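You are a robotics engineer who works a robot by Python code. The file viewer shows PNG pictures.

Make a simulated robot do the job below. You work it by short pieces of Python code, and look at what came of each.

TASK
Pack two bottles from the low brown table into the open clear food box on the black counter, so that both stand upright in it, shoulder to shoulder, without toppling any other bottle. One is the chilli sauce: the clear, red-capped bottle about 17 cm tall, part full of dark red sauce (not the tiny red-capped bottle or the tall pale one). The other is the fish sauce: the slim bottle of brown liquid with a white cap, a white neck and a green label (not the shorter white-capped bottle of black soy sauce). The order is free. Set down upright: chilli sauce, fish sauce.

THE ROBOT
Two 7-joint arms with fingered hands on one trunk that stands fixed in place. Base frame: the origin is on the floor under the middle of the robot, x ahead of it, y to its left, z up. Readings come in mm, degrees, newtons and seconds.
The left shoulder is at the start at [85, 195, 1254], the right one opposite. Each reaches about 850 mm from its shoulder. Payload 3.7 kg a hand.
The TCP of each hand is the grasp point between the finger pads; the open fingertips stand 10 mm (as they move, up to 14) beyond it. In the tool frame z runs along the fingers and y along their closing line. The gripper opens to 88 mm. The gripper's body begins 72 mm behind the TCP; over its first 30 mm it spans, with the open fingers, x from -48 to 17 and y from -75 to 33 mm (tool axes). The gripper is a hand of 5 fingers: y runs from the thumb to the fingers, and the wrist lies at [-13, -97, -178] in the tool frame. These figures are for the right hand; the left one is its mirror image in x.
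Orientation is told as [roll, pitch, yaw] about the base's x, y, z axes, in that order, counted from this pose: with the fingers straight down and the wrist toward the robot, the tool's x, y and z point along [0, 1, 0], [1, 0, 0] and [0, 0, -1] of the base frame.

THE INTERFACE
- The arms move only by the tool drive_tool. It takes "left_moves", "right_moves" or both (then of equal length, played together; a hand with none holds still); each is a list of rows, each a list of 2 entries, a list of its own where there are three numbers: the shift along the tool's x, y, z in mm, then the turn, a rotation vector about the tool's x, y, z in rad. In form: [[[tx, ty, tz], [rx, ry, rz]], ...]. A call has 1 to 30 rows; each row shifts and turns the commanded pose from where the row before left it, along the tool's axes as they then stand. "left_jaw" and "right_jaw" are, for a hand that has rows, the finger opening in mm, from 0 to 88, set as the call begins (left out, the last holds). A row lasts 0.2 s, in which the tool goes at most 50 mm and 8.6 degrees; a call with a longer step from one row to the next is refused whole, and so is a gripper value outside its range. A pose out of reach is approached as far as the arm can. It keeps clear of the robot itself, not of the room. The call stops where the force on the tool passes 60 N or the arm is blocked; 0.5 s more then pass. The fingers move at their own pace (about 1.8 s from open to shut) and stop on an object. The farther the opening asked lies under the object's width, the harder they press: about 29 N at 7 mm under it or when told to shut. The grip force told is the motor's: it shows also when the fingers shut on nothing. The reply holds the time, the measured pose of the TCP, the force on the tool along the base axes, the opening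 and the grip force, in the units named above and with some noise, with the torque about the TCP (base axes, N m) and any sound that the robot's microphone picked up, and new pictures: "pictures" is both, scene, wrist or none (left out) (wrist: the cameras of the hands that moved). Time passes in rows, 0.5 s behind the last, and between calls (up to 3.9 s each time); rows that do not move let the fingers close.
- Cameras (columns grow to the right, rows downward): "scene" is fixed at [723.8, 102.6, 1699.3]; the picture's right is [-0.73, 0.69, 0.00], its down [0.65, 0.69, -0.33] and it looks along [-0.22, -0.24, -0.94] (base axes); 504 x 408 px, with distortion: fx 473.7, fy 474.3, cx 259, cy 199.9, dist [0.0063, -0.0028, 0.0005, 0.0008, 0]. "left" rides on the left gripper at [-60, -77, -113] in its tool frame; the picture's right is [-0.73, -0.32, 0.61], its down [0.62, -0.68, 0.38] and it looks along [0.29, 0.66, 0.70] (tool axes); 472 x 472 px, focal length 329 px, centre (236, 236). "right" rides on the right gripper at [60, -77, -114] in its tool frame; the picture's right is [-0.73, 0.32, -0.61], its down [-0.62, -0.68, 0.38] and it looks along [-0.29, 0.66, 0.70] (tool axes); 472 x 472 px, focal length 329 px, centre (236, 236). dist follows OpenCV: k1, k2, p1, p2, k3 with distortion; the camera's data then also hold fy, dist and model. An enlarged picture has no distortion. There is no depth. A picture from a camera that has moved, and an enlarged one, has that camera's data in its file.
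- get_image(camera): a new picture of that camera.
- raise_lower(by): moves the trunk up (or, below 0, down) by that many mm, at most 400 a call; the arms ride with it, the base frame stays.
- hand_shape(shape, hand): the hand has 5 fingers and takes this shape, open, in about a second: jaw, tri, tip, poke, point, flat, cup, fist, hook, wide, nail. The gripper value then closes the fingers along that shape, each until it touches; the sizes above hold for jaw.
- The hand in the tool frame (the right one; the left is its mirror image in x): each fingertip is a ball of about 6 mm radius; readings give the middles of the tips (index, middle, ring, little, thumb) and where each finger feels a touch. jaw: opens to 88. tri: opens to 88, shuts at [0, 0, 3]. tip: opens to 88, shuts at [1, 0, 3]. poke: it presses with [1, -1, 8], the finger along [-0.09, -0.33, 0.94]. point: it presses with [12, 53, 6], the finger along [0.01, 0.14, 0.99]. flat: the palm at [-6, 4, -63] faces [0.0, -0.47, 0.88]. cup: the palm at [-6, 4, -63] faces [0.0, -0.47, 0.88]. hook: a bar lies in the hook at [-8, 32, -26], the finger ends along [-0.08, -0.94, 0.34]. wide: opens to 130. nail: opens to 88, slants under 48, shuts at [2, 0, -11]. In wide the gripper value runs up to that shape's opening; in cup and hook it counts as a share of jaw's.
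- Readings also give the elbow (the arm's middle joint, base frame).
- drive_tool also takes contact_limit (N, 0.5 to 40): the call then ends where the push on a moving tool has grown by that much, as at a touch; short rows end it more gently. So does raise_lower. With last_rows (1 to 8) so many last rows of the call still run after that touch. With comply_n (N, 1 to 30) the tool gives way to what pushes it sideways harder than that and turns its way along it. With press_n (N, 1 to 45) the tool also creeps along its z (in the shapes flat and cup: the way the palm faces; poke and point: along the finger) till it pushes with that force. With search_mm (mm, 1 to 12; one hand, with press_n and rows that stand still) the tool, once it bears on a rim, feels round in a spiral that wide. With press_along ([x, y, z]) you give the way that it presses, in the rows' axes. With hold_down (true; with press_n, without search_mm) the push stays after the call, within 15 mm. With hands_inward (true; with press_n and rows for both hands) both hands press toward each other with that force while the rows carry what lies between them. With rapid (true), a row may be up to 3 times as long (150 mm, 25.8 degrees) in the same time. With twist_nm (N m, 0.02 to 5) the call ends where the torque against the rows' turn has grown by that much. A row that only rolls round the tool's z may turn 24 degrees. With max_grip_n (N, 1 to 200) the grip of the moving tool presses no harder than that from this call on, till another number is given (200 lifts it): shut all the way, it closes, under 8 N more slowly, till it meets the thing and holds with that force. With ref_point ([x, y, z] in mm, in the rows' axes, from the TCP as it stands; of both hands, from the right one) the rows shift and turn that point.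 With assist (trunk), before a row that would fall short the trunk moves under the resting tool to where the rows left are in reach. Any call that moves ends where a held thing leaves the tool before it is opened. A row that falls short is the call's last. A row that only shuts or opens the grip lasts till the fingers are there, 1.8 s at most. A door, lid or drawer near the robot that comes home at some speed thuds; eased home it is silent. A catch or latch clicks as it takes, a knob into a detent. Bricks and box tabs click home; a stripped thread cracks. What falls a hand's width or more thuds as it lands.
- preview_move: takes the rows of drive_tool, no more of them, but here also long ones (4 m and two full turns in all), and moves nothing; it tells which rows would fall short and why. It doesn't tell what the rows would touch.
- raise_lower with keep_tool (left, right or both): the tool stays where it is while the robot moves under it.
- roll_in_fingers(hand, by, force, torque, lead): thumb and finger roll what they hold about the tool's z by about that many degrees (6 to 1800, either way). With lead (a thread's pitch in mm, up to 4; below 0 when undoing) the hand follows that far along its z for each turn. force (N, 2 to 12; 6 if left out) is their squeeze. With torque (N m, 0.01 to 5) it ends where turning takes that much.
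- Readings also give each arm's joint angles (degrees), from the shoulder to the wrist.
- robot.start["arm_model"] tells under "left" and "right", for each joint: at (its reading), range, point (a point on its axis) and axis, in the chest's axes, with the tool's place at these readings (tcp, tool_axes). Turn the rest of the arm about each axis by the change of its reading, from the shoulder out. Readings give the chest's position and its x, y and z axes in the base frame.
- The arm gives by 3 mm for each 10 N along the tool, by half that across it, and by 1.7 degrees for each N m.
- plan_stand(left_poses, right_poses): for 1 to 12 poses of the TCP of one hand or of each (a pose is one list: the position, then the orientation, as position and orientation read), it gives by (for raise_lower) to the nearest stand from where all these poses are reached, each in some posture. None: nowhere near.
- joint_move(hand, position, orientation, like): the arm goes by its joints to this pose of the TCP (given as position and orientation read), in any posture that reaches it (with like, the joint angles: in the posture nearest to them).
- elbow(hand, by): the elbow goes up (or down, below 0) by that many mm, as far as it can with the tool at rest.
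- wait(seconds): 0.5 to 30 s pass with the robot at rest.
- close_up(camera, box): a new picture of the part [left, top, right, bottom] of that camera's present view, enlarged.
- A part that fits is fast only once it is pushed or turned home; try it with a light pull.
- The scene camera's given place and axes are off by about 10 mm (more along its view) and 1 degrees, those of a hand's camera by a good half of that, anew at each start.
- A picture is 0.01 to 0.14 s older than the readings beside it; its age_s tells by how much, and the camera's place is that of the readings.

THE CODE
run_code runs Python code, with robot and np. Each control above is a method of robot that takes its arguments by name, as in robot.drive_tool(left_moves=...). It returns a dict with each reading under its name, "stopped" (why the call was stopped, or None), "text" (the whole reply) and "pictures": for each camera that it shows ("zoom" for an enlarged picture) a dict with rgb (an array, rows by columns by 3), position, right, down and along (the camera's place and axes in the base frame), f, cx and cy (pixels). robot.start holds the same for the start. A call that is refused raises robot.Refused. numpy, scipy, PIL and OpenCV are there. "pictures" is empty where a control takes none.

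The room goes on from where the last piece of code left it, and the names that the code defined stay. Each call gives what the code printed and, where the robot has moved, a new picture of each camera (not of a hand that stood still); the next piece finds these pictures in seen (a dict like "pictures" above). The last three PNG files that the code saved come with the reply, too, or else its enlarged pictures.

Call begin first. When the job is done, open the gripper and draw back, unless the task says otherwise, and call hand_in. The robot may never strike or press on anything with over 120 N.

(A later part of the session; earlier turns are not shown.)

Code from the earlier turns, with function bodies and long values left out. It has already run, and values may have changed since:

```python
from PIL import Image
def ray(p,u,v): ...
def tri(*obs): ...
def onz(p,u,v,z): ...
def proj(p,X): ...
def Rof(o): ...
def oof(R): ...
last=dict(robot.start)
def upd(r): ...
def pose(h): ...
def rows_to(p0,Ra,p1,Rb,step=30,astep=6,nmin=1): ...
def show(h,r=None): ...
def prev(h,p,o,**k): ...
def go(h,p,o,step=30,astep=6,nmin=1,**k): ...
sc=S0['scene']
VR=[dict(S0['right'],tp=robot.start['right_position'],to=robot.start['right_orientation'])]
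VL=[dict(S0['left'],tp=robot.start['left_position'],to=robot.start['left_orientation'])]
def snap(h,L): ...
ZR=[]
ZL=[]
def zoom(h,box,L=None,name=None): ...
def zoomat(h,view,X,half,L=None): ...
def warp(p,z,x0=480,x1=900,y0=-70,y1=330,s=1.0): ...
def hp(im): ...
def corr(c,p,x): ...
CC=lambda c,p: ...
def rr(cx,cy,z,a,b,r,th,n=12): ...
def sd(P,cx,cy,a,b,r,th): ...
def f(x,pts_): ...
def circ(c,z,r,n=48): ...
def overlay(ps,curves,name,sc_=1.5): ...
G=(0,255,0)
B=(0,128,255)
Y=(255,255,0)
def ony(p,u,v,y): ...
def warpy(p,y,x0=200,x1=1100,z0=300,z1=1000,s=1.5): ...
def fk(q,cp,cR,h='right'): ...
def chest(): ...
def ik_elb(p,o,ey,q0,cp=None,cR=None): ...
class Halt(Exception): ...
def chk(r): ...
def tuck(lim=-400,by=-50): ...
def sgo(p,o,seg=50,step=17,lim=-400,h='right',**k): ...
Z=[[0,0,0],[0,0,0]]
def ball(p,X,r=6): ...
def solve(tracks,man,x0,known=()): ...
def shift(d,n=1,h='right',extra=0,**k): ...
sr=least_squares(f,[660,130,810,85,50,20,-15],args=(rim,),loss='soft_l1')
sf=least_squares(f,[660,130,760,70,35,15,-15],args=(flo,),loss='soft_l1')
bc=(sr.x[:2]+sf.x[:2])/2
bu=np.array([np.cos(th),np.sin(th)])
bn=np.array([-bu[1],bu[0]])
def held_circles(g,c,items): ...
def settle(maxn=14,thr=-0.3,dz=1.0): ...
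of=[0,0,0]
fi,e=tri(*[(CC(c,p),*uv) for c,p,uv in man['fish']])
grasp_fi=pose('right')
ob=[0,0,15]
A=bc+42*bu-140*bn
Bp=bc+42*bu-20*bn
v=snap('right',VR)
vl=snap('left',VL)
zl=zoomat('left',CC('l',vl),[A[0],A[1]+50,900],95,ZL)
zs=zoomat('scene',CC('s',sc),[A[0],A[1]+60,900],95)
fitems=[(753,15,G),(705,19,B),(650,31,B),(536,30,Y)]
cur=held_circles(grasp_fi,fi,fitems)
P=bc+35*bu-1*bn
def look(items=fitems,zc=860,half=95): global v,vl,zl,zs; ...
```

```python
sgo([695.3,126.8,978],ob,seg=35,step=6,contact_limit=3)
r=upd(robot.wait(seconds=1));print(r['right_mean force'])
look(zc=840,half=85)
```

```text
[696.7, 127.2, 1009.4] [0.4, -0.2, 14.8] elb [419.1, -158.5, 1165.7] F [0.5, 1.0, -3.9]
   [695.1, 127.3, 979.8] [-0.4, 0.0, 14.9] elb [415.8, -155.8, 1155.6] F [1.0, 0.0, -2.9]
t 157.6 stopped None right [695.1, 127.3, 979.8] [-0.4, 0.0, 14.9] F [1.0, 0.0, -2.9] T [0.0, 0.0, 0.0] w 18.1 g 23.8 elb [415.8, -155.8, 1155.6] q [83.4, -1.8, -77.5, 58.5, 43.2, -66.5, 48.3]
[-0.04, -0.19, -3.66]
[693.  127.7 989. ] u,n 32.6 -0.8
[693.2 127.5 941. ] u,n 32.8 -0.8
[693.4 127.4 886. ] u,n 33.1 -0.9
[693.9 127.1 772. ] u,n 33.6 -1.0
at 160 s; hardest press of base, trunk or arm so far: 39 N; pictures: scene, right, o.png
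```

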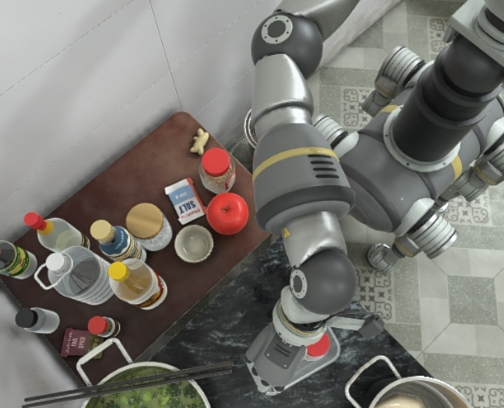

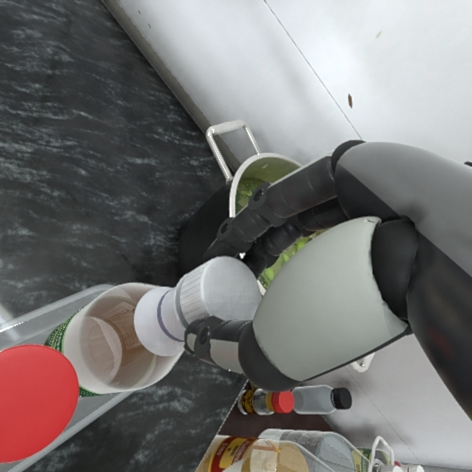

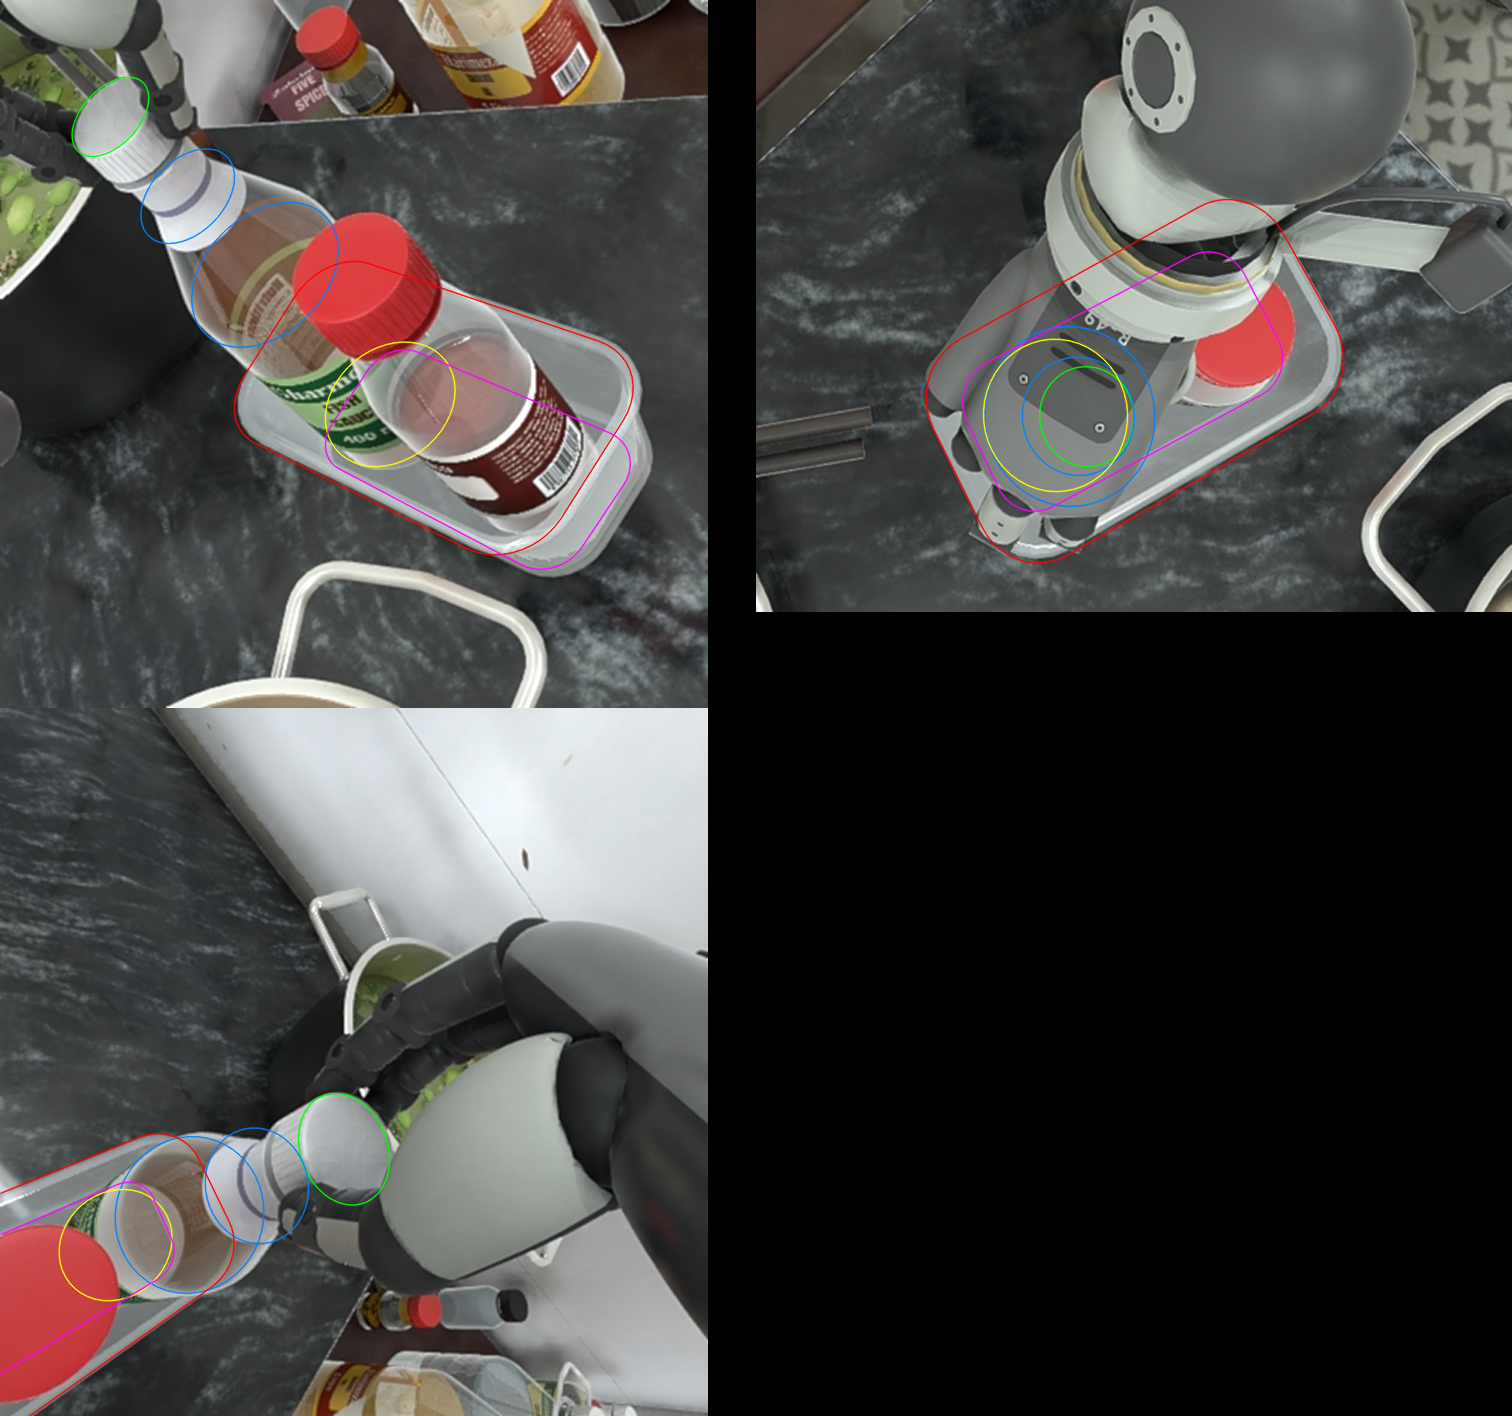

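```python
d=-3.5*bu+0.5*bn
chk(shift([d[0],d[1],-6],n=6,extra=3));print(last['right_mean force'])
settle(maxn=14,thr=-0.5)
```

```text
t 161.5 stopped None right [691.4, 128.3, 974.4] [-0.4, 0.0, 14.9] F [0.9, 0.0, -4.0] T [-0.01, -0.03, 0.02] w 18.3 g 23.9 elb [417.9, -156.2, 1152.9] q [82.8, -1.7, -77.8, 59.1, 42.6, -66.3, 48.9]
[-0.09, 0.07, -3.9]
[691.7, 128.8, 972.4] [-0.11, -0.23, -3.75]
[691.9, 128.9, 971.9] [-0.03, -0.01, -3.96]
[691.9, 128.9, 970.2] [0.1, 0.22, -3.85]
[691.0, 127.2, 969.6] [-0.11, -0.19, -3.67]
[691.2, 128.9, 968.4] [-0.13, -0.02, -3.08]
[691.1, 129.0, 968.2] [-0.14, -0.13, -0.67]
[691.3, 127.6, 967.9] [-0.31, 0.19, 1.67]
at 171 s; hardest press of base, trunk or arm so far: 39 N; pictures: scene, right
```

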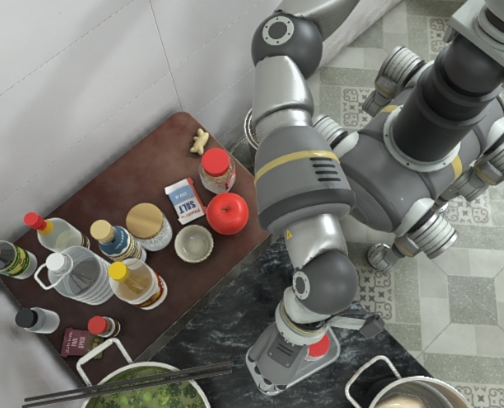

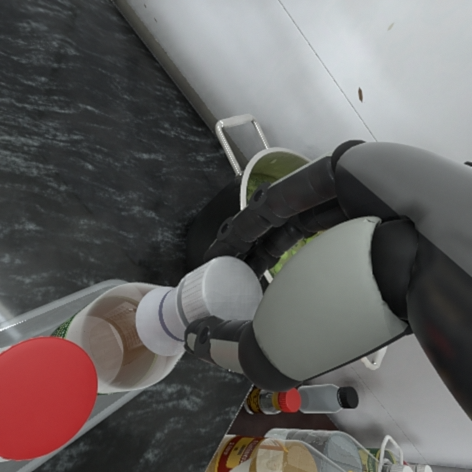

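```python
r=upd(robot.drive_tool(right_moves=[Z]*4,right_jaw=0,max_grip_n=5));chk(r);print(r['right_mean force'],r['right_gripper_width'],r['right_grip_force'])
r=upd(robot.drive_tool(right_moves=[Z]*4,right_jaw=37));chk(r);print(r['right_mean force'],r['right_gripper_width'],r.get('right_touch'))
r=upd(robot.drive_tool(right_moves=[Z]*3,right_jaw=56));chk(r);print(r['right_mean force'],r['right_gripper_width'],r.get('right_touch'))
```

```text
[0.06, 0.27, 1.72] 22.1 4.9
[0.08, 0.14, -0.53] 34.6 None
[-0.15, 0.16, 0.01] 54.0 None
at 176 s; hardest press of base, trunk or arm so far: 39 N; pictures: scene, right
```

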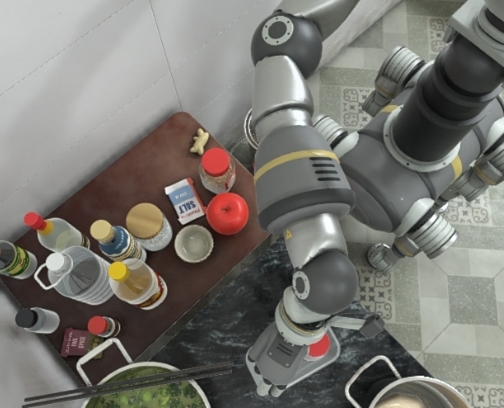

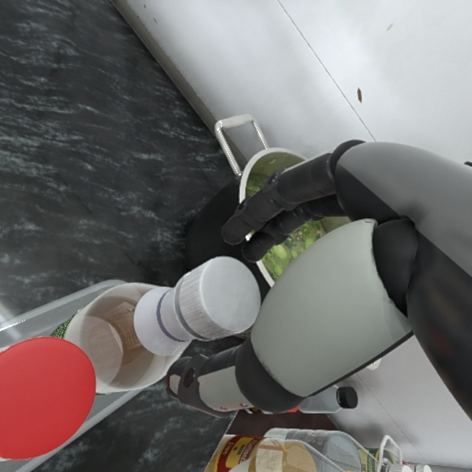

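```python
sgo([691,128,1045],ob,seg=80,step=12)
sgo([580,-70,1060],[0,0,25],seg=60,step=20,lim=-350,right_jaw=88)
v=snap('right',VR);vl=snap('left',VL)
zl=zoomat('left',CC('l',vl),[bc[0]+5,bc[1],870],90,ZL)
zs=zoomat('scene',CC('s',sc),[bc[0],bc[1],850],60)
zr=zoomat('right',CC('r',v),[bc[0],bc[1],870],130,ZR)
```

```text
[691.3, 127.4, 1043.4] [0.1, 0.3, 15.0] elb [424.8, -157.4, 1188.8] F [0.2, -0.3, 0.2]
t 177.9 stopped None right [691.3, 127.4, 1043.4] [0.1, 0.3, 15.0] F [0.2, -0.3, 0.2] T [-0.03, 0.0, -0.01] w 54.0 g 0.1 elb [424.8, -157.4, 1188.8] q [89.0, -0.9, -75.4, 61.6, 47.7, -72.2, 47.7]
   [662.5, 76.5, 1047.1] [0.2, -0.2, 17.5] elb [423.5, -230.2, 1178.5] F [0.8, 0.1, -0.3]
   [635.0, 28.7, 1051.8] [0.3, -0.1, 20.0] elb [410.8, -286.3, 1175.4] F [0.9, -0.4, -0.6]
   [609.7, -20.2, 1056.8] [-0.1, 0.7, 22.6] elb [393.1, -339.0, 1173.7] F [0.9, 0.0, -0.2]
   [579.0, -66.4, 1058.9] [0.0, -0.1, 24.7] elb [360.9, -391.1, 1171.0] F [0.1, -0.7, -0.7]
t 182.1 stopped None right [579.0, -66.4, 1058.9] [0.0, -0.1, 24.7] F [0.1, -0.7, -0.7] T [-0.02, 0.01, 0.0] w 85.9 g 0.0 elb [360.9, -391.1, 1171.0] q [83.2, 40.4, -70.7, 112.2, 56.6, -75.7, 44.5]
at 183 s; hardest press of base, trunk or arm so far: 39 N; pictures: scene, right, 270_zoom.png, 271_zoom.png, 272_zoom.png
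```

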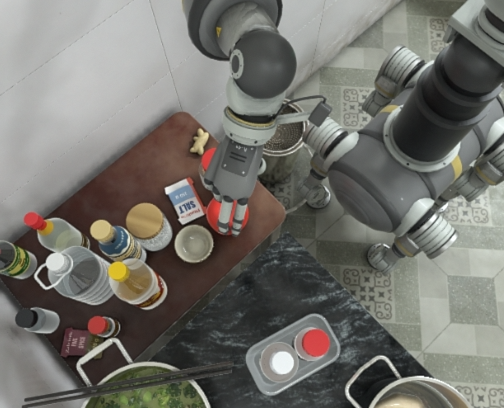

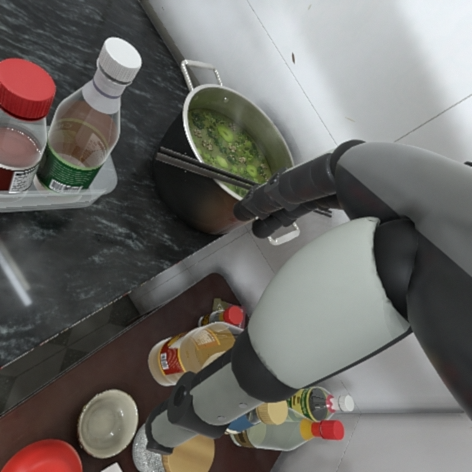

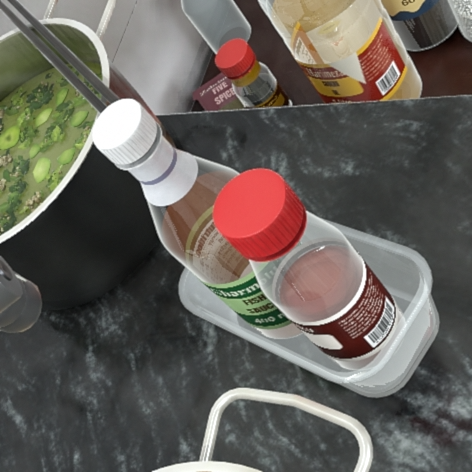

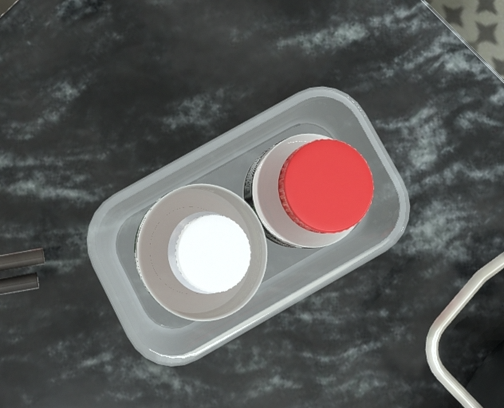

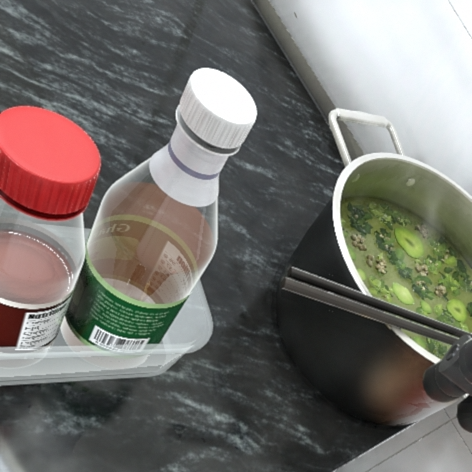

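```python
cA,e1=tri((CC('l',zl),251,201),(CC('s',zs),329,185),(CC('r',zr),48,145))
cB,e2=tri((CC('l',zl),117,123),(CC('s',zs),215,254),(CC('r',zr),223,96))
print(cA,e1,cB,e2,'centre distance',np.linalg.norm((cA-cB)[:2]))
cur=[(circ(cA,cA[2],19.5),G),(circ(cA,cA[2]-71,27),B),(circ(cA,758,26.5),Y),(circ(cB,cB[2],15),G),(circ(cB,cB[2]-103,31),B),(circ(cB,758,30),Y),(rr(*sr.x),(255,0,0))]
overlay([CC('l',zl),CC('s',zs),CC('r',zr)],cur,'o.png')
upd(robot.wait(seconds=3))
now=robot.get_image(camera='scene')['pictures']['scene']['rgb']
df=np.clip(np.abs(now.astype(int)-sc['rgb'].astype(int))*3,0,255).astype(np.uint8)
Image.fromarray(np.hstack([sc['rgb'],now,df])).save('d.png')
```

```text
[630.  145.4 925.4] [1.8, 1.4, 0.8] [690.  128.7 975.6] [1.0, 1.1, 0.7] centre distance 62.33966040637714
at 186 s; hardest press of base, trunk or arm so far: 39 N; pictures: scene, o.png, d.png
```

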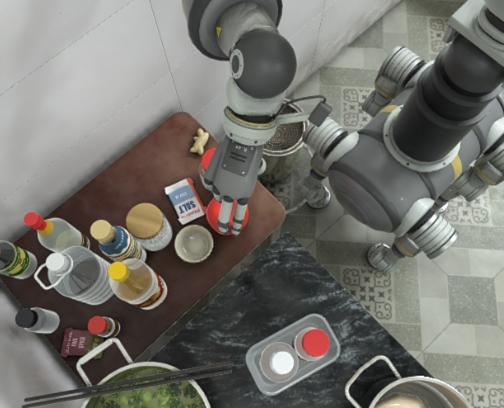

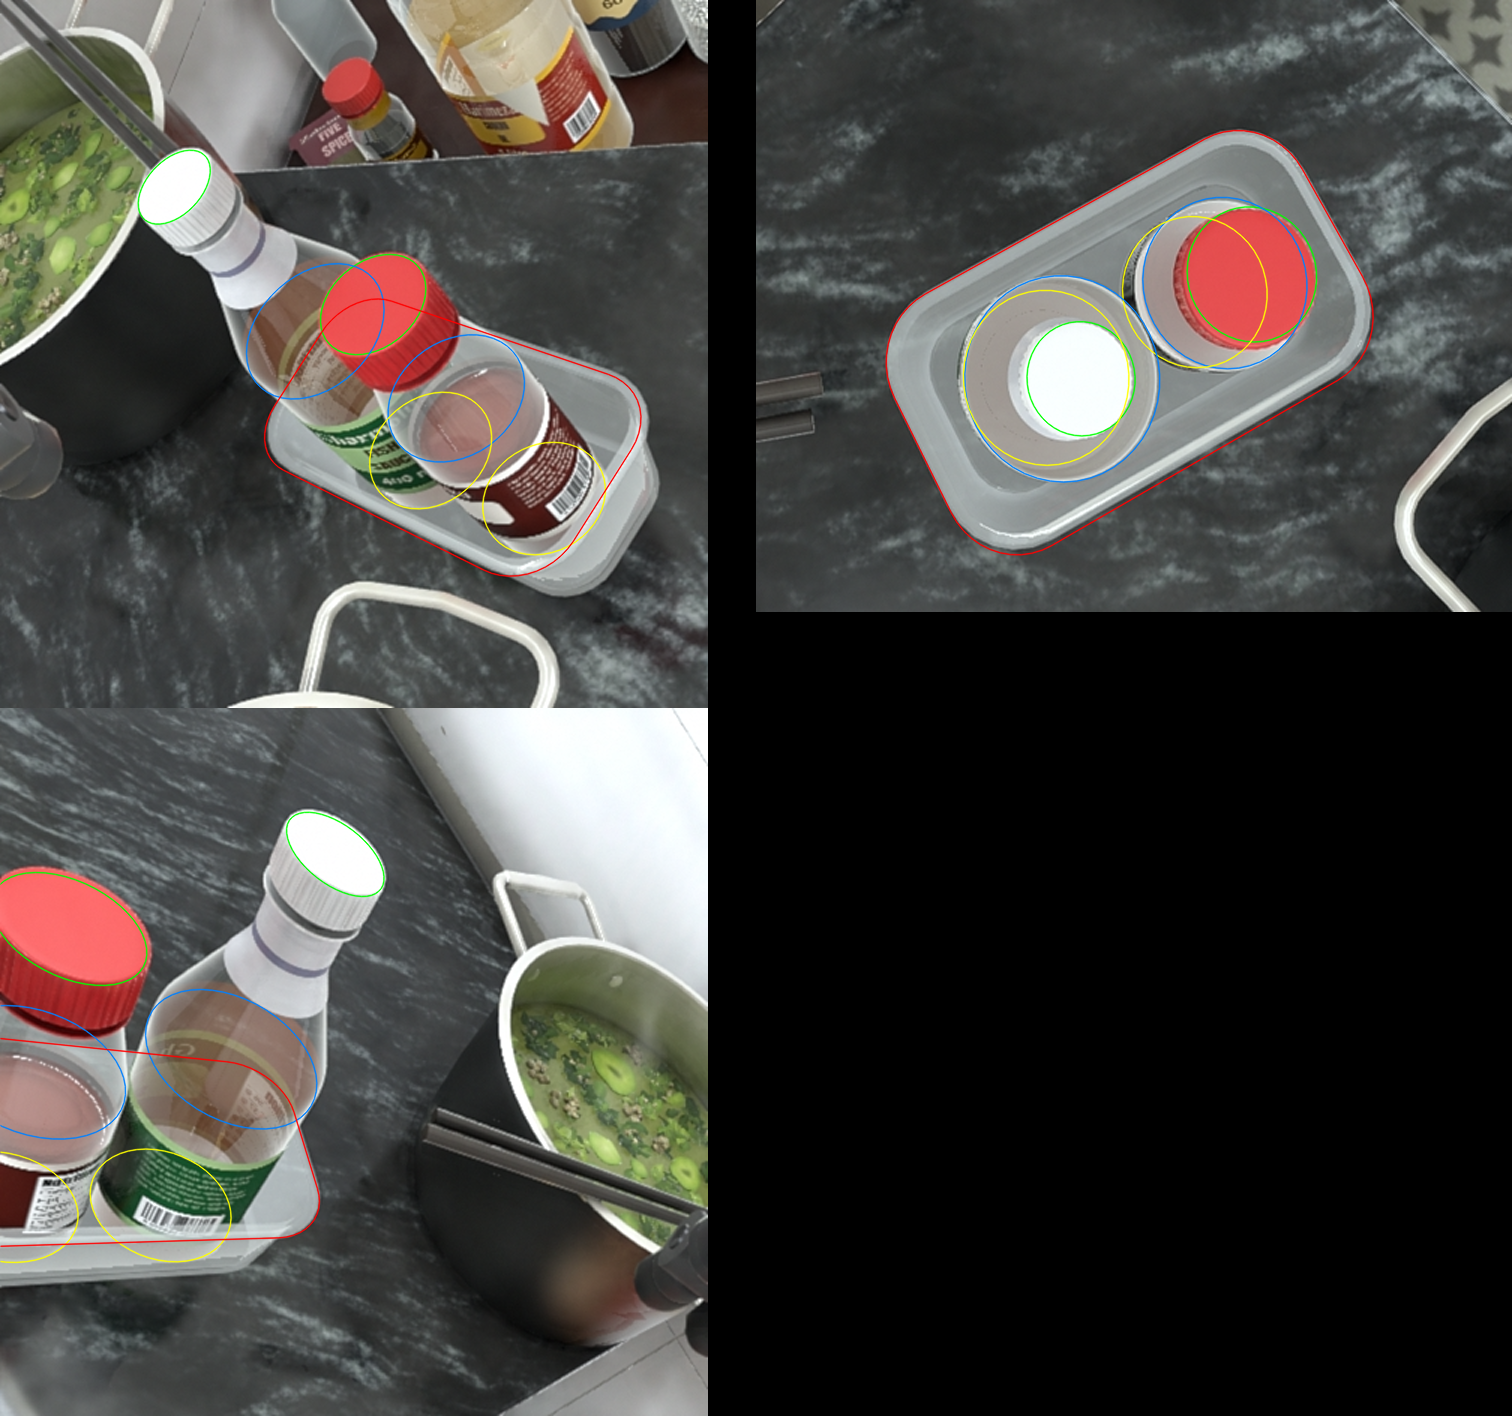

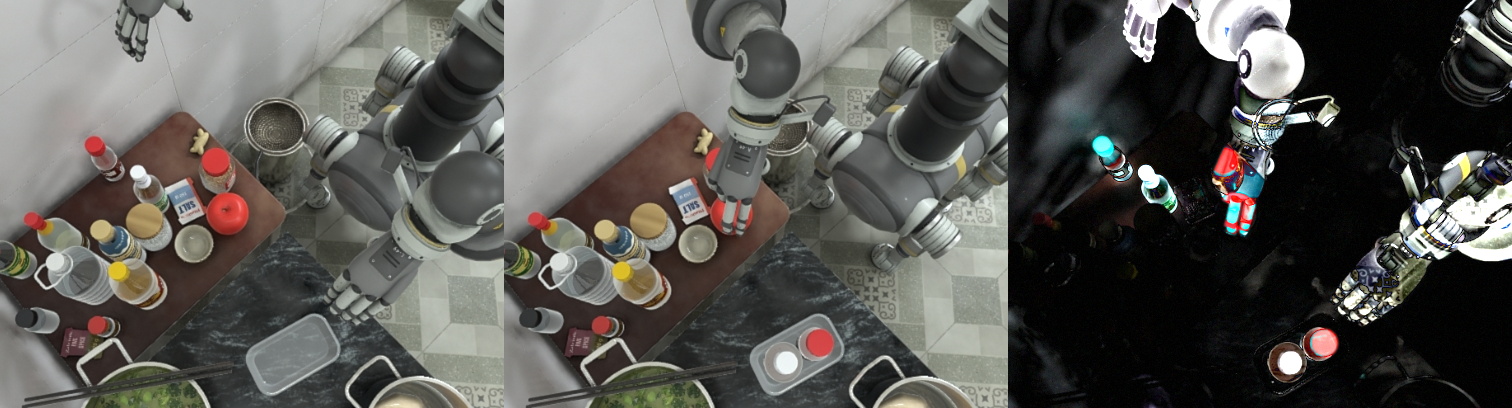

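Request:
hand_in()

```text
Handed in.
```

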